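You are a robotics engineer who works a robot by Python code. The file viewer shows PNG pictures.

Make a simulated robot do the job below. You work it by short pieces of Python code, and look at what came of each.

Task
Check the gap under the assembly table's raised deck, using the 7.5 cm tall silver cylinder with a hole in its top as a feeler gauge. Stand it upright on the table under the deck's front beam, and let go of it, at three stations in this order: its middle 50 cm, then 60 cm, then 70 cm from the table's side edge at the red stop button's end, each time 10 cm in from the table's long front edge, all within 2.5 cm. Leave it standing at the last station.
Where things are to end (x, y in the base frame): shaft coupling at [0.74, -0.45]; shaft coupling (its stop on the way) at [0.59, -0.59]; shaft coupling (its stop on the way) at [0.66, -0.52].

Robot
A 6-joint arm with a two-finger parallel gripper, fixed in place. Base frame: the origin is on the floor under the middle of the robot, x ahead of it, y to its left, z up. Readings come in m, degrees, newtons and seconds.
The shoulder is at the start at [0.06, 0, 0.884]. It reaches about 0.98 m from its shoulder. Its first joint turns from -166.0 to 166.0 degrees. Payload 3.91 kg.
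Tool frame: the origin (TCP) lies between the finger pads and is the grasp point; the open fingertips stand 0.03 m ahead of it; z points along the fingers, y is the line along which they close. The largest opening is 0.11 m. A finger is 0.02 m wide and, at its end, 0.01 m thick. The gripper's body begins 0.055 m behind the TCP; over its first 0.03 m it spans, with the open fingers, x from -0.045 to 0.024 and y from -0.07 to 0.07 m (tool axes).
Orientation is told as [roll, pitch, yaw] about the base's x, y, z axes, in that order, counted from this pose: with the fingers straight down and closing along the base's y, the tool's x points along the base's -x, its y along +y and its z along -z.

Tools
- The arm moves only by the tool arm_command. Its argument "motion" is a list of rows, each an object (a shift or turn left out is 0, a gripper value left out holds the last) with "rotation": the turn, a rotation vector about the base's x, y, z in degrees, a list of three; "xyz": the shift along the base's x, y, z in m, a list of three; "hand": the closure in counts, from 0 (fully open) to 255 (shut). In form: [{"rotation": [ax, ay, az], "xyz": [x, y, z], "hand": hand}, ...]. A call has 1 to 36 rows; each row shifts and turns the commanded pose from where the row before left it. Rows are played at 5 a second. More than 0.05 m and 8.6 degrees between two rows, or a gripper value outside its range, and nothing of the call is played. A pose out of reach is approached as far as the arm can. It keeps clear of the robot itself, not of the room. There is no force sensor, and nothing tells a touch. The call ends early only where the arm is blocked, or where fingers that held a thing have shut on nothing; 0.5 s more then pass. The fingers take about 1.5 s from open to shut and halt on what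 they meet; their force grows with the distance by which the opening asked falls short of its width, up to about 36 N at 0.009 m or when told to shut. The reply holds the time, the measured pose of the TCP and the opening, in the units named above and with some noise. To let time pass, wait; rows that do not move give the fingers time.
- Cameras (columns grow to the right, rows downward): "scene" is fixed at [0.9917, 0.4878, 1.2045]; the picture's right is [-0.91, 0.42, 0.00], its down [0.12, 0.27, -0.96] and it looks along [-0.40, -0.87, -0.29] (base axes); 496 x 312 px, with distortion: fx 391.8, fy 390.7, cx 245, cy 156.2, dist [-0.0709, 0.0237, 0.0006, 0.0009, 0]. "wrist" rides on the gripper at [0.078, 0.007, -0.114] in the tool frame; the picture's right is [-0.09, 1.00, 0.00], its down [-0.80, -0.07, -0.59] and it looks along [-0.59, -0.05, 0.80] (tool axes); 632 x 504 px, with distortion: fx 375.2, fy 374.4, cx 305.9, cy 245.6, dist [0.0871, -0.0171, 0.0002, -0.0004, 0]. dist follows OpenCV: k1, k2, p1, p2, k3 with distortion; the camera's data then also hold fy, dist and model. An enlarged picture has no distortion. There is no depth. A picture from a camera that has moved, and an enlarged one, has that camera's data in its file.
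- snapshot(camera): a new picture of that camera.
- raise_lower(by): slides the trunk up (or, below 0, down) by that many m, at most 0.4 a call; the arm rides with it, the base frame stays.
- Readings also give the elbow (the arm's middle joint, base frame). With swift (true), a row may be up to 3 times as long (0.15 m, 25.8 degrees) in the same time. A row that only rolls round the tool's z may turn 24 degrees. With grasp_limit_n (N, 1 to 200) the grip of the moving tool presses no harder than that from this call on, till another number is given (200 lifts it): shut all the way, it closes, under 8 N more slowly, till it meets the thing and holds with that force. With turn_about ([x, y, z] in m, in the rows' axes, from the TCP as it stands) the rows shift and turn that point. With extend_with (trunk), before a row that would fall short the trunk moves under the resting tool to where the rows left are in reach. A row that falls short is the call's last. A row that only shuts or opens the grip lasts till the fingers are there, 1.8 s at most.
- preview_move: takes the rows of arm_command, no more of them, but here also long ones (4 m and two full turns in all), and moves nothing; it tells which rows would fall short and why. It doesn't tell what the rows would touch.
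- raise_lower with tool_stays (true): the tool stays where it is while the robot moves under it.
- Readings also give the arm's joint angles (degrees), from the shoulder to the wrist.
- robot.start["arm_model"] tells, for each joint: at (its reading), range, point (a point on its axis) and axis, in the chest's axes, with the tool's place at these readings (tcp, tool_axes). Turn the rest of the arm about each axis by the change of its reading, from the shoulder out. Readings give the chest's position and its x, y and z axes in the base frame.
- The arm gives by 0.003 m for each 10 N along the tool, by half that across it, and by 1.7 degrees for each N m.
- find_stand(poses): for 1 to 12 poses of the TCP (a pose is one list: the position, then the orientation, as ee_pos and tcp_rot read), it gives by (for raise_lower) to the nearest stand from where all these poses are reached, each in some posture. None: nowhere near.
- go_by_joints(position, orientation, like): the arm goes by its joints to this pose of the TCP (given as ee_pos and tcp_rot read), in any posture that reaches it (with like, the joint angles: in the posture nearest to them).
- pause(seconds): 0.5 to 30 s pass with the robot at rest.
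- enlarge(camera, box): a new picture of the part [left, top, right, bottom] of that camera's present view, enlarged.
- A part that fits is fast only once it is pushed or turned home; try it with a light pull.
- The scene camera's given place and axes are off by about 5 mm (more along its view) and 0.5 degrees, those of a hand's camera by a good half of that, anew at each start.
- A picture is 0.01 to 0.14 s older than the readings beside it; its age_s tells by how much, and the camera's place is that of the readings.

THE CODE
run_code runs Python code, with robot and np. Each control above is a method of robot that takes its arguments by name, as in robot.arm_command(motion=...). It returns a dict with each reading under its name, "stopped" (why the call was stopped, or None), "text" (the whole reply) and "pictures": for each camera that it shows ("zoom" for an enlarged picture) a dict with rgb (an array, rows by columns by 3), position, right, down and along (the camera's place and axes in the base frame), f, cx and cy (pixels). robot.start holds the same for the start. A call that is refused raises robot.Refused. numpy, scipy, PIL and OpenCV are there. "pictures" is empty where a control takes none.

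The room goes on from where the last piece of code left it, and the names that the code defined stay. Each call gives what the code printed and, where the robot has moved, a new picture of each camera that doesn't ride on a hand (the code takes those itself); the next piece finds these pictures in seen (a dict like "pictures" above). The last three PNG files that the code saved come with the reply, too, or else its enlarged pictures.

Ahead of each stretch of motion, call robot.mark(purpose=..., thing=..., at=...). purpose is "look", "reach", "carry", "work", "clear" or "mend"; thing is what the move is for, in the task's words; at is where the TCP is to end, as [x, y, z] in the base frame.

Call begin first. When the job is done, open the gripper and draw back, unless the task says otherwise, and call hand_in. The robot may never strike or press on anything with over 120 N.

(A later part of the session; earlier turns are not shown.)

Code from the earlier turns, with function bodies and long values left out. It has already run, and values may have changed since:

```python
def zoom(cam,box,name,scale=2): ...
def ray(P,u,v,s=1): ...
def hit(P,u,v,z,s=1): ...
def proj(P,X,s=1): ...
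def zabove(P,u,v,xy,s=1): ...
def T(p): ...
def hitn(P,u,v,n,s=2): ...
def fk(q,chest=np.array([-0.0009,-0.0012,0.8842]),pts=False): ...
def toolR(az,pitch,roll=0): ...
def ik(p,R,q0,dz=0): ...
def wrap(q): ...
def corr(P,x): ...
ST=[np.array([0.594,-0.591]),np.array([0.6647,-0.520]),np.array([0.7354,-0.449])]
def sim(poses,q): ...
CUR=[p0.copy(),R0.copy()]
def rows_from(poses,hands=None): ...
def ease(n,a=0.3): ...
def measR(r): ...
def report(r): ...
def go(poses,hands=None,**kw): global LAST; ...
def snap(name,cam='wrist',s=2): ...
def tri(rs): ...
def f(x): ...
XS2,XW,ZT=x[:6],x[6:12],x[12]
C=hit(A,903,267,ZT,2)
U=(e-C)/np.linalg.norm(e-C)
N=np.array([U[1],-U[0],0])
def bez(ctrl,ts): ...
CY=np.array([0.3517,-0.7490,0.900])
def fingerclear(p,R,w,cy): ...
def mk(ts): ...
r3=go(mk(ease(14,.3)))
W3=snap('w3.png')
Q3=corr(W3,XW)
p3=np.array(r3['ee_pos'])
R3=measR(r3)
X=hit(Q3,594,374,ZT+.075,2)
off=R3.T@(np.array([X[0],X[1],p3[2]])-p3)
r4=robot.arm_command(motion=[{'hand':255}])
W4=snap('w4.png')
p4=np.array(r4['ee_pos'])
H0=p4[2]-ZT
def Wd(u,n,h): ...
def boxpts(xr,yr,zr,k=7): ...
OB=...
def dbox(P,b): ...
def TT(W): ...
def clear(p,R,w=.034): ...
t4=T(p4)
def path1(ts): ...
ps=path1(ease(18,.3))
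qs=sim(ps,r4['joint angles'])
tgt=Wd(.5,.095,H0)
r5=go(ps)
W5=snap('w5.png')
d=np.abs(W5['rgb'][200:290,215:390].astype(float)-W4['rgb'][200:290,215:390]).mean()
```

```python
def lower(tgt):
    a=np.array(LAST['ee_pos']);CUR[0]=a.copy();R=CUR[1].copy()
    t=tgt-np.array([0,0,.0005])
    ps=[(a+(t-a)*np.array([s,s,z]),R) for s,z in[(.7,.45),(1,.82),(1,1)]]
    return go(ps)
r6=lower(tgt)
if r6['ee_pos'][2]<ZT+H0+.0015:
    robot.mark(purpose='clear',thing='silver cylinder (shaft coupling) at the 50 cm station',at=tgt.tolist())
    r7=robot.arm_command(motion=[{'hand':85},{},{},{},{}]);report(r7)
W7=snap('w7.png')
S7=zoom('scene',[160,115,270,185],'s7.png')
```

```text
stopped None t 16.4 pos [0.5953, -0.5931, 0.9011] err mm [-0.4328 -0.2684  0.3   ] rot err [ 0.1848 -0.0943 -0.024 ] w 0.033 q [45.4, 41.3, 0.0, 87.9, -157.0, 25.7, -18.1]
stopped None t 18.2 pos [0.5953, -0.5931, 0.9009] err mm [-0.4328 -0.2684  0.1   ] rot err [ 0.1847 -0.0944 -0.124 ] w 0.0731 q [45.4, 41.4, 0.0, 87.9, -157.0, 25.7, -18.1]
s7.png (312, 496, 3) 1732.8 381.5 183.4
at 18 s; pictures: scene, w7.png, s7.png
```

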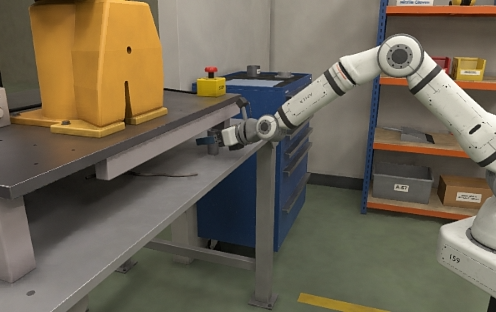

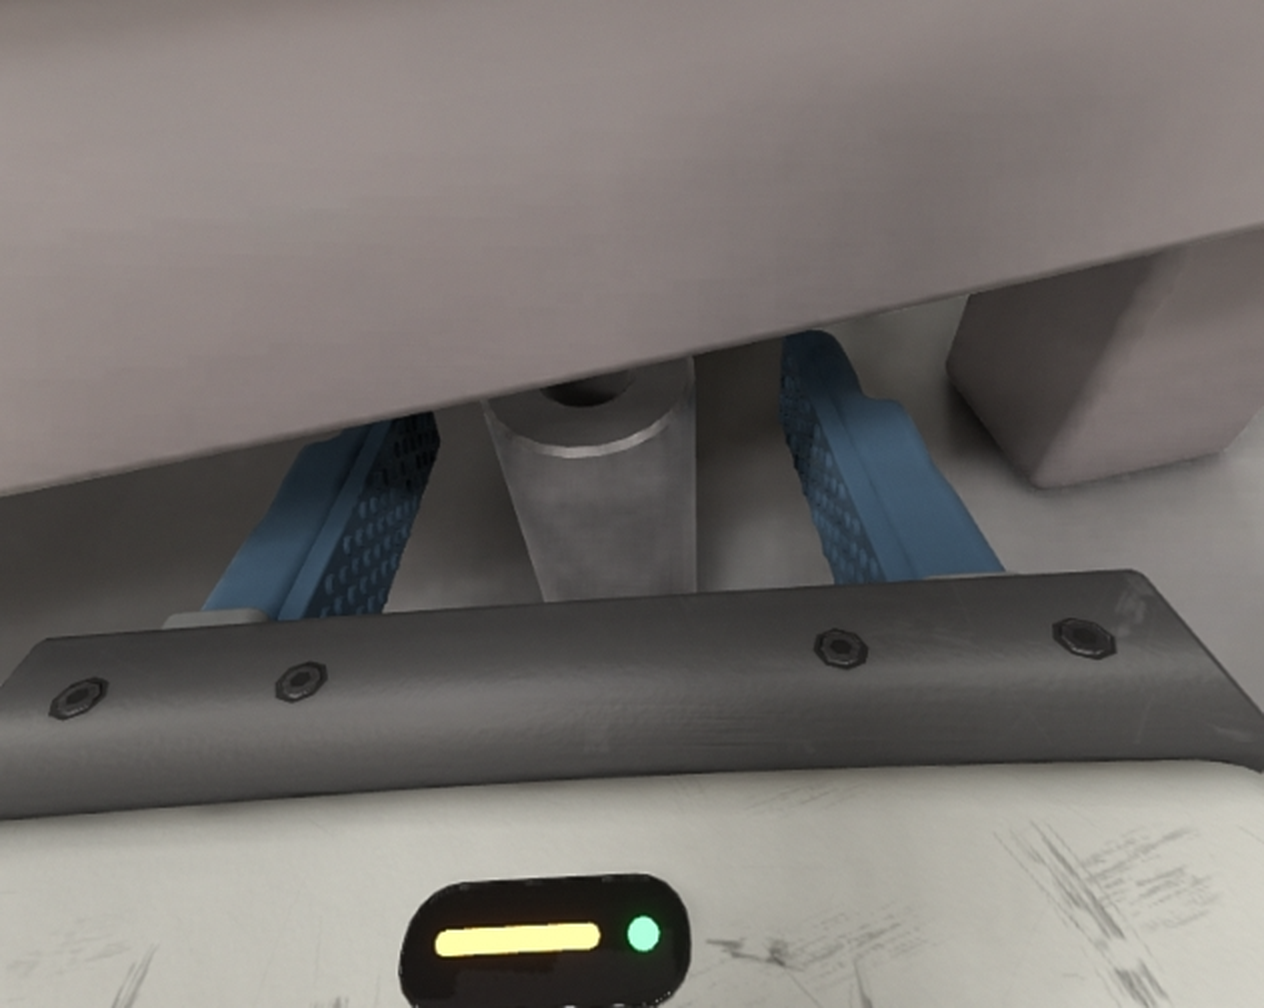

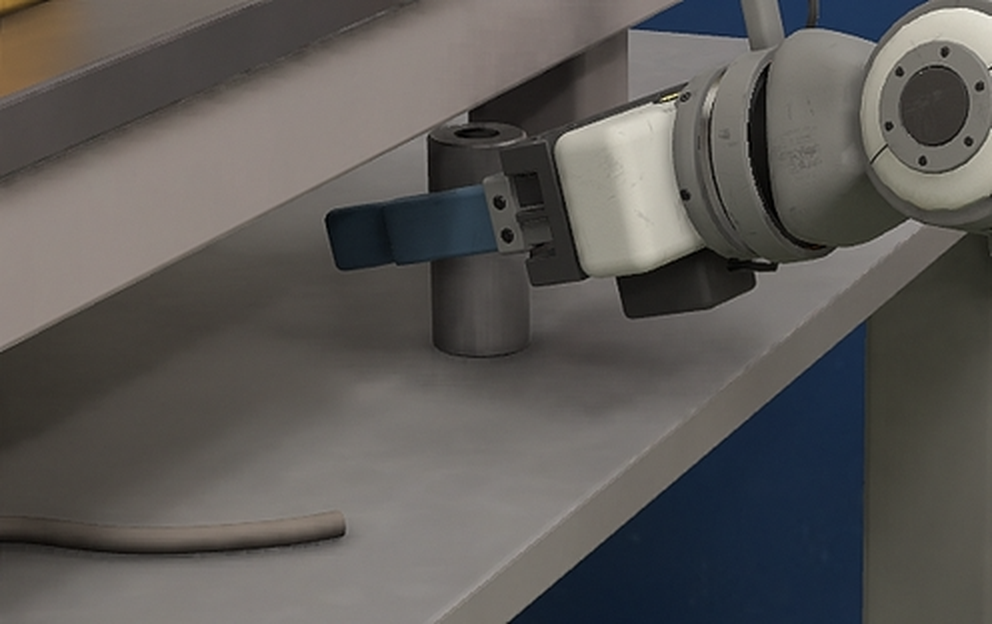

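```python
Q7=corr(S7,XS2);print('base',T(hit(Q7,481,346,ZT,2)),'top',T(hit(Q7,477,132,ZT+.075,2)),'tcp',T(r7['ee_pos']))
robot.mark(purpose='reach',thing='silver cylinder (shaft coupling)',at=tgt.tolist())
r8=robot.arm_command(motion=[{'hand':255}]);report(r8)
assert .030<r8['width']<.036
def hop(r,u,n,az0,az1,lift=.008,k=9):
    a=np.array(r['ee_pos']);CUR[0]=a.copy();b=Wd(u,n,H0)
    ps=[]
    for i,t in enumerate(ease(k,.45)):
        p=a+(b-a)*t;p[2]=ZT+H0+lift*([.55,.9]+[1]*(k-4)+[.9,.7])[i]
        ps.append((p,toolR(az0+(az1-az0)*t,15)))
    return ps
H0=r8['ee_pos'][2]-ZT
ps=hop(r8,.6,.095,-55.5,-49)
qs=sim(ps,r8['joint angles'])
for (p,R),q in zip(ps,qs): print(T(p).round(3),clear(p,R),q.round(0))
assert qs[:,4].min()>-161
tgt=Wd(.6,.095,H0)
robot.mark(purpose='carry',thing='silver cylinder (shaft coupling) to the 60 cm station',at=tgt.tolist())
r9=go(ps)
assert r9['stopped'] is None and r9['width']>.03
r10=lower(tgt)
if r10['ee_pos'][2]<ZT+H0+.0015:
    robot.mark(purpose='clear',thing='silver cylinder (shaft coupling) at the 60 cm station',at=tgt.tolist())
    r11=robot.arm_command(motion=[{'hand':85},{},{},{},{}]);report(r11)
W11=snap('w11.png')
S11=zoom('scene',[140,135,230,192],'s11.png')
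```

```text
base [ 0.5056  0.0946 -0.    ] top [0.5018 0.0961 0.075 ] tcp [0.4995 0.0949 0.051 ]
stopped None t 19.3 pos [0.595, -0.5928, 0.901] err mm [-0.7328  0.0316  0.2   ] rot err [ 0.1411 -0.0297 -0.2137] w 0.033 q [45.4, 41.3, 0.0, 88.0, -156.9, 25.7, -18.2]
[0.503 0.094 0.056] {'body': 0.009, 'cam': 0.04, 'fing': 0.023, 'cyl': 0.021} [  45.   41.    0.   88. -157.   26.  -19.]
[0.512 0.095 0.058] {'body': 0.008, 'cam': 0.041, 'fing': 0.021, 'cyl': 0.018} [  44.   41.    0.   88. -156.   25.  -19.]
[0.525 0.095 0.059] {'body': 0.008, 'cam': 0.042, 'fing': 0.02, 'cyl': 0.017} [  43.   41.    0.   88. -156.   25.  -19.]
[0.541 0.095 0.059] {'body': 0.01, 'cam': 0.042, 'fing': 0.02, 'cyl': 0.017} [  42.   41.    0.   88. -156.   25.  -20.]
[0.558 0.095 0.059] {'body': 0.011, 'cam': 0.042, 'fing': 0.02, 'cyl': 0.017} [  41.   41.    0.   88. -155.   25.  -20.]
[0.574 0.095 0.059] {'body': 0.012, 'cam': 0.043, 'fing': 0.02, 'cyl': 0.017} [  40.   41.    0.   88. -155.   25.  -20.]
[0.588 0.095 0.059] {'body': 0.013, 'cam': 0.043, 'fing': 0.02, 'cyl': 0.017} [  39.   41.    0.   87. -154.   25.  -21.]
[0.597 0.095 0.058] {'body': 0.014, 'cam': 0.043, 'fing': 0.021, 'cyl': 0.018} [  38.   41.    0.   87. -154.   25.  -21.]
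[0.6   0.095 0.057] {'body': 0.014, 'cam': 0.042, 'fing': 0.023, 'cyl': 0.019} [  38.   41.    0.   87. -154.   25.  -21.]
stopped None t 21.6 pos [0.6661, -0.5225, 0.9059] err mm [-0.3253 -0.3972 -0.7   ] rot err [-0.1844 -0.093   0.2067] w 0.033 q [38.1, 41.1, 0.0, 87.5, -155.1, 25.5, -20.0]
stopped None t 22.4 pos [0.6671, -0.523, 0.9008] err mm [ 0.6747 -0.8972  0.3   ] rot err [ 0.017  -0.0195  0.1966] w 0.033 q [38.0, 41.6, 0.0, 87.5, -155.3, 26.1, -19.6]
stopped None t 24.1 pos [0.6671, -0.5225, 0.8995] err mm [ 0.6747 -0.3972 -1.    ] rot err [ 0.017  -0.0195  0.2966] w 0.0729 q [38.0, 41.7, 0.0, 87.5, -155.4, 26.1, -19.5]
s11.png (312, 496, 3) 2123.8 574.9 116.0
at 24 s; pictures: scene, w11.png, s11.png
```

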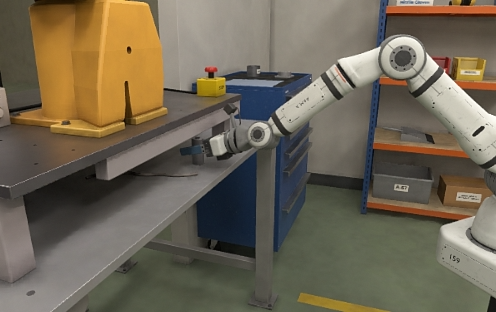

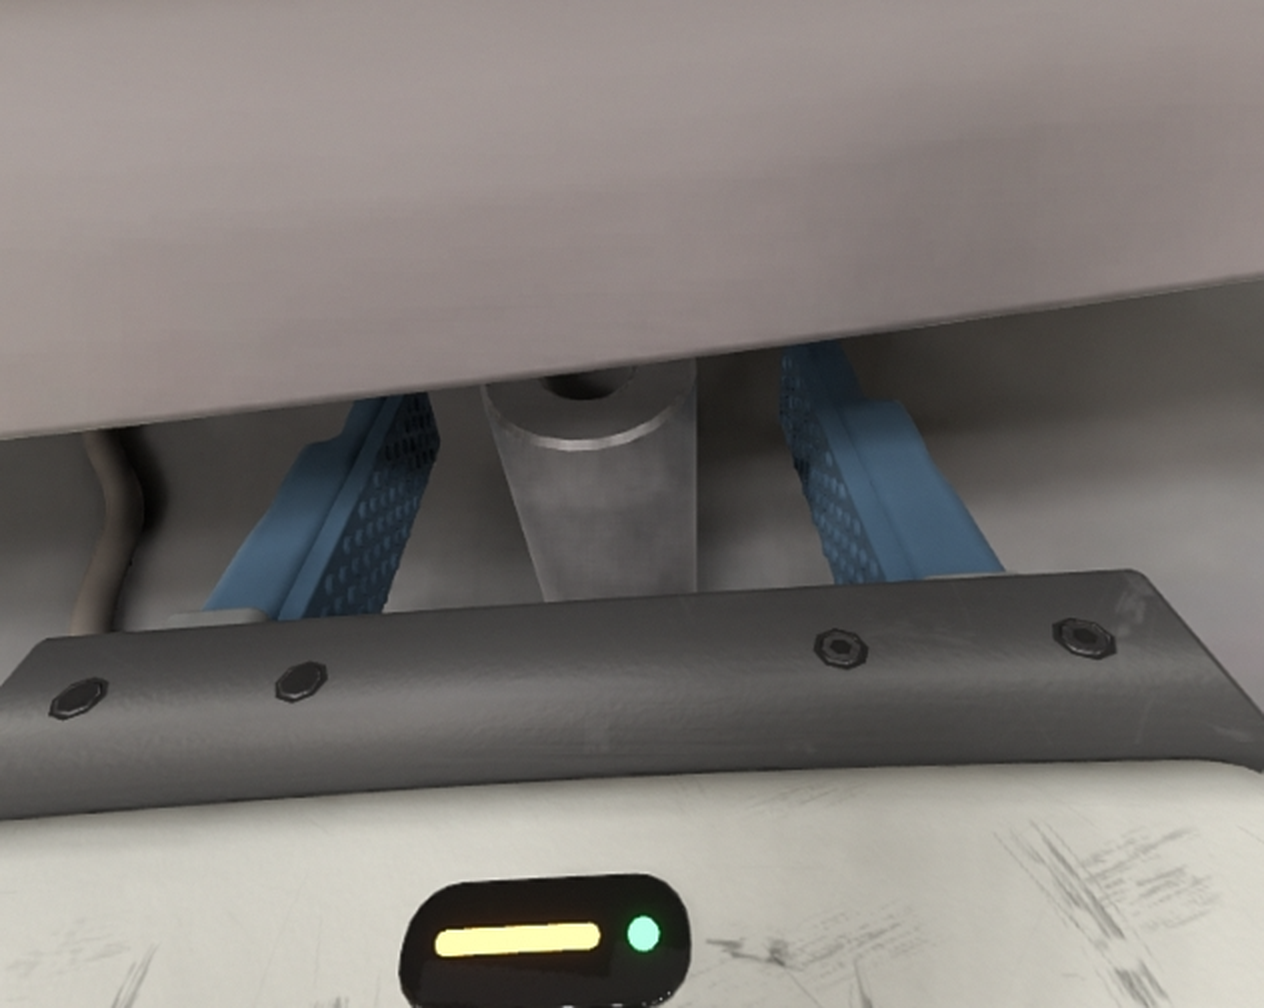

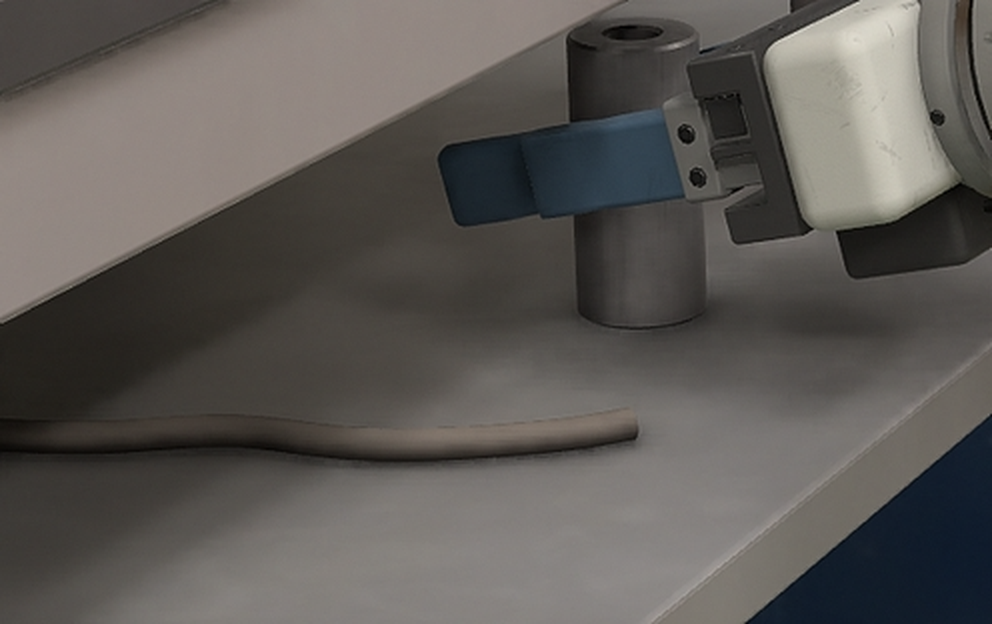

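```python
Qs=corr(S11,XS2);Qw=corr(W11,XW)
print('base',T(hit(Qs,642,309,ZT,2)),'top',T(hit(Qs,632,32,ZT+.075,2)),'tcp',T(r11['ee_pos']))
cs=np.array([T(hit(Qs,*p,ZT+.004,2)) for p in[(635,423),(560,434),(480,441),(400,445),(330,441),(280,434),(230,430),(150,433),(50,436)]]);print(cs)
cw=np.array([T(hit(Qw,*p,ZT+.004,2)) for p in[(91,630),(98,595),(110,560),(122,525),(123,495),(110,460),(98,435)]]);print(cw)
print('dia',32/2/Qs['f']*np.linalg.norm(Wd(*cs[3])-Qs['position']))
dense=np.concatenate([np.linspace(cs[i],cs[i+1],20) for i in range(len(cs)-1)])
for u,n in[(.7,.095),(.695,.1),(.692,.1),(.69,.1),(.692,.103),(.688,.1)]:
    w=Wd(u,n,0);print(u,n,w[:2],'gap',round(np.linalg.norm(dense[:,:2]-[u,n],axis=1).min()-.017-.004,4),'off',round(np.linalg.norm(w[:2]-[.74,-.45]),4),round(np.linalg.norm(w[:2]-ST[2]),4))
```

```text
base [ 0.6038  0.0963 -0.    ] top [0.6042 0.0962 0.075 ] tcp [0.6002 0.0958 0.0496]
[[0.6923 0.0537 0.004 ]
 [0.7054 0.0669 0.004 ]
 [0.7164 0.0824 0.004 ]
 [0.7254 0.0987 0.004 ]
 [0.7289 0.1155 0.004 ]
 [0.7289 0.129  0.004 ]
 [0.7307 0.1416 0.004 ]
 [0.7392 0.1582 0.004 ]
 [0.7493 0.1792 0.004 ]]
[[0.7211 0.1049 0.004 ]
 [0.7228 0.1145 0.004 ]
 [0.7233 0.1245 0.004 ]
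 [0.7238 0.1353 0.004 ]
 [0.7268 0.1456 0.004 ]
 [0.7343 0.1591 0.004 ]
 [0.7408 0.1695 0.004 ]]
dia 0.007675445632033438
0.7 0.095 [ 0.7371 -0.4514] gap -0.0005 off 0.0032 0.0029
0.695 0.1 [ 0.7371 -0.4584] gap 0.0063 off 0.0089 0.0096
0.692 0.1 [ 0.735  -0.4606] gap 0.0089 off 0.0117 0.0116
0.69 0.1 [ 0.7336 -0.462 ] gap 0.0106 off 0.0136 0.0131
0.692 0.103 [ 0.7371 -0.4627] gap 0.0103 off 0.013 0.0138
0.688 0.1 [ 0.7322 -0.4634] gap 0.0124 off 0.0155 0.0148
at 24 s; pictures: none, as the robot has not moved
```

```python
robot.mark(purpose='reach',thing='silver cylinder (shaft coupling)',at=tgt.tolist())
r12=robot.arm_command(motion=[{'hand':255}]);report(r12)
assert .030<r12['width']<.036
H0=r12['ee_pos'][2]-ZT
ps=hop(r12,.692,.099,-49,-45)
qs=sim(ps,r12['joint angles'])
assert qs[:,4].min()>-161 and min(min(clear(p,R).values()) for p,R in ps)>.008
tgt=Wd(.692,.099,H0)
robot.mark(purpose='carry',thing='silver cylinder (shaft coupling) to the 70 cm station',at=tgt.tolist())
r13=go(ps)
assert r13['stopped'] is None and r13['width']>.03
r14=lower(tgt)
print(T(r14['ee_pos']))
W14=snap('w14.png')
S14=zoom('scene',[130,135,220,192],'s14.png')
```

```text
stopped None t 25.1 pos [0.6667, -0.5223, 0.8999] err mm [ 0.2747 -0.1972 -0.6   ] rot err [ 0.034  -0.039   0.2932] w 0.0333 q [38.0, 41.6, 0.0, 87.6, -155.4, 26.2, -19.5]
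stopped None t 27.2 pos [0.736, -0.4595, 0.9064] err mm [1.7084 0.36   0.9   ] rot err [0.0668 0.2154 0.1138] w 0.0329 q [30.8, 43.3, 0.0, 83.0, -145.5, 24.6, -28.3]
stopped None t 28.1 pos [0.7327, -0.4594, 0.9001] err mm [-1.5916  0.46    0.7   ] rot err [0.067  0.2153 0.0138] w 0.0329 q [31.0, 43.5, 0.0, 83.7, -146.8, 25.3, -26.9]
[0.6912 0.0975 0.0502]
s14.png (312, 496, 3) 2120.7 629.2 115.9
at 28 s; pictures: scene, w14.png, s14.png
```

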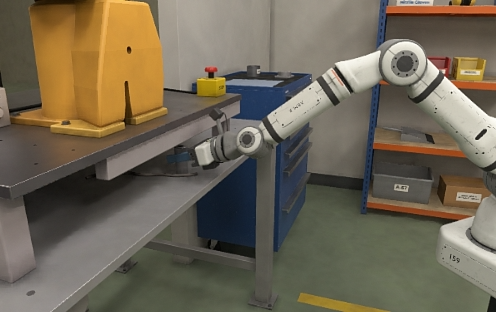

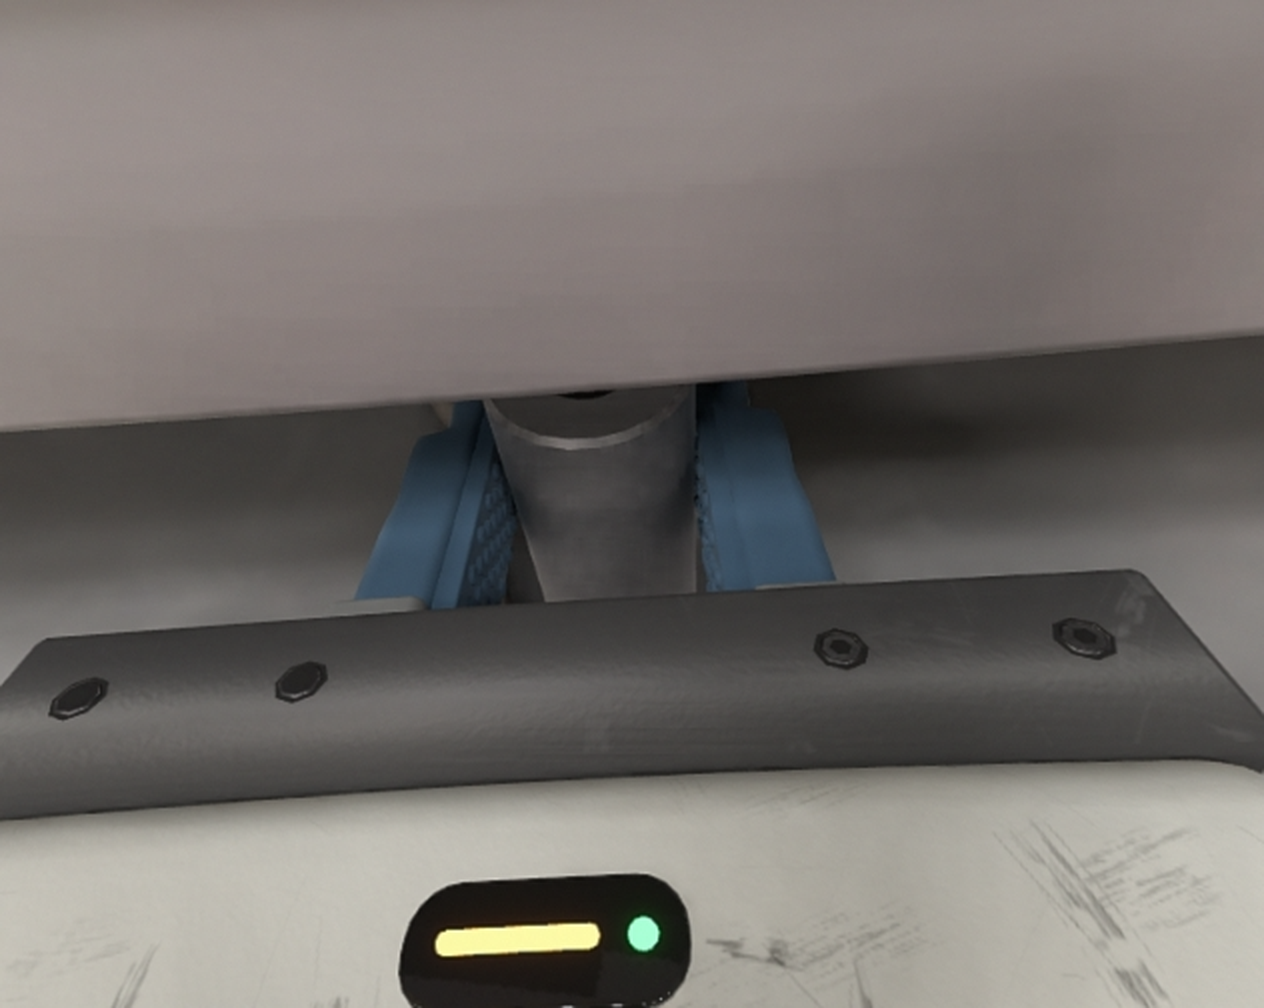

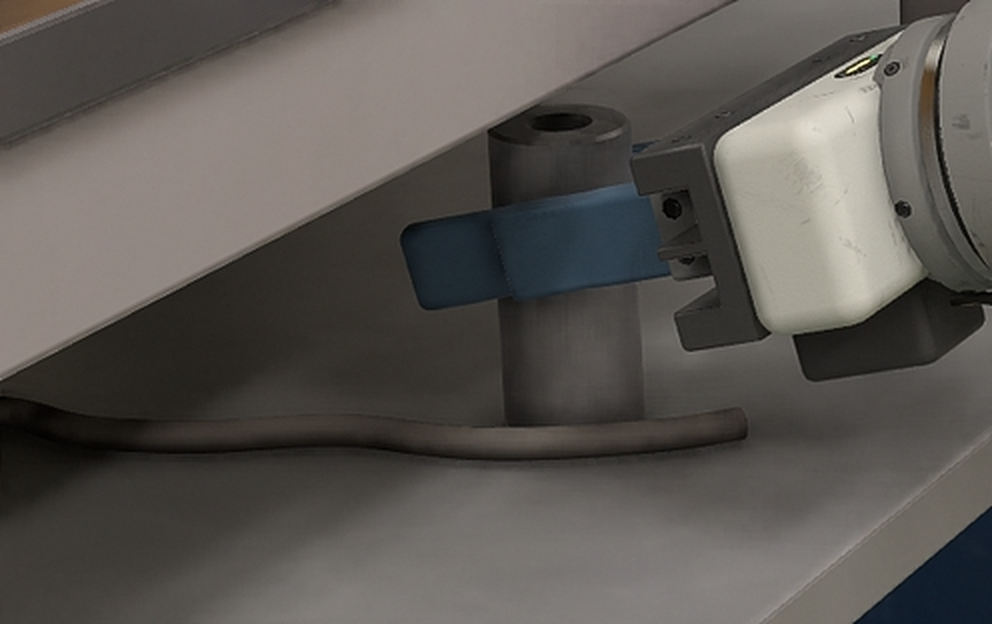

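```python
a=np.array(r14['ee_pos']);CUR[0]=a.copy();R=CUR[1].copy();b=a-0.17*R[:,2]
ts=ease(10,.4);ps=[(a.copy(),R)]+[(a+(b-a)*t,R) for t in ts]
hs=[85]+list(85*np.clip(1-np.arange(1,11)/5,0,1))
print(min(min(v for k,v in clear(p,R,.11).items() if k!='cyl') for p,_ in ps),sim(ps,r14['joint angles'])[-1].round(0))
robot.mark(purpose='clear',thing='silver cylinder (shaft coupling) at the 70 cm station',at=b.tolist())
r15=go(ps,hs)
W15=snap('w15.png')
S15=zoom('scene',[130,135,220,192],'s15.png')
```

```text
0.02 [  26.   22.    0.  115. -147.   36.  -23.]
stopped None t 31.3 pos [0.6162, -0.344, 0.9442] err mm [-0.3878 -0.7122  0.1008] rot err [-0.3364 -0.2295  0.01  ] w 0.1099 q [26.2, 21.7, 0.0, 115.4, -148.2, 35.9, -21.8]
s15.png (312, 496, 3) 2120.7 629.2 115.9
at 31 s; pictures: scene, w15.png, s15.png
```

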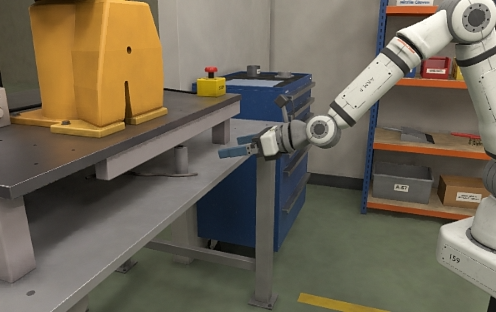

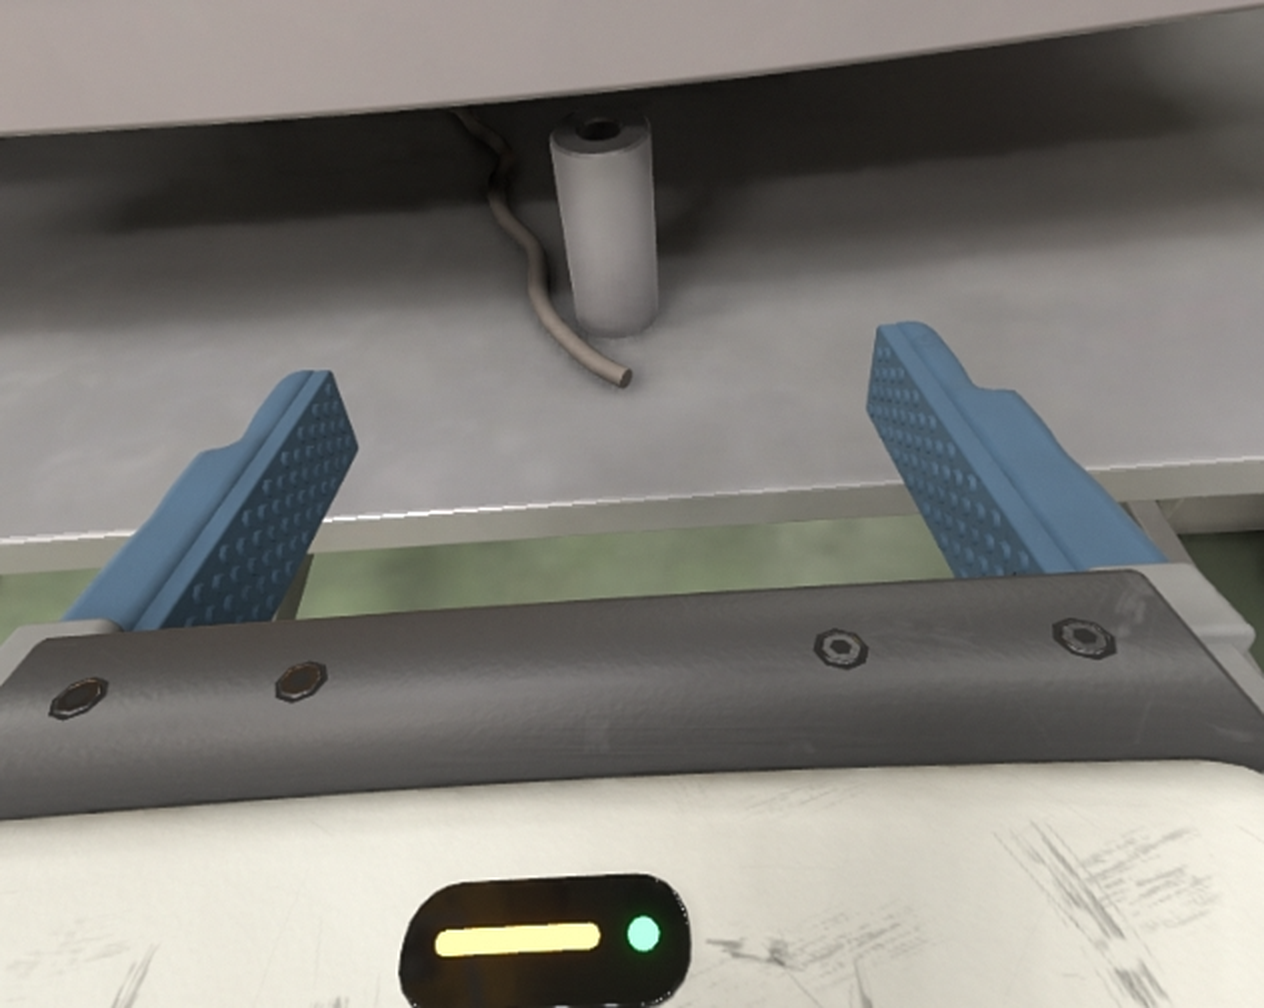

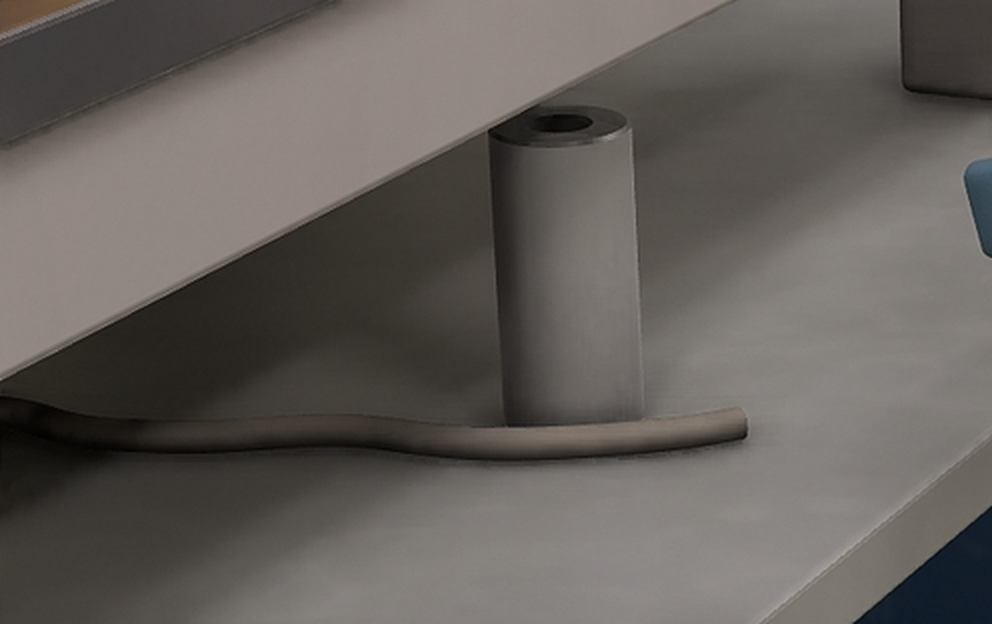

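```python
Qs=corr(S15,XS2);Qw=corr(W15,XW)
X,e=tri([ray(Qw,599,129,2),ray(Qs,561,123,2)]);print(X,e,T(X),np.linalg.norm(X[:2]-[.74,-.45]))
print('base',T(hit(Qw,615,308,ZT,2)),'edge',T(hit(Qw,620,499,ZT,2)),'cable end',T(hit(Qs,745,423,ZT+.004,2)))
```

```text
[ 0.7342 -0.4628  0.9228] 0.0002958679627174186 [0.6898 0.101  0.0729] 0.014065467294982294
base [ 0.6903  0.1    -0.    ] edge [ 0.6911 -0.0011 -0.    ] cable end [0.6926 0.0534 0.004 ]
at 31 s; pictures: none, as the robot has not moved
```

Request:
hand_in()

```text
Handed in.
```

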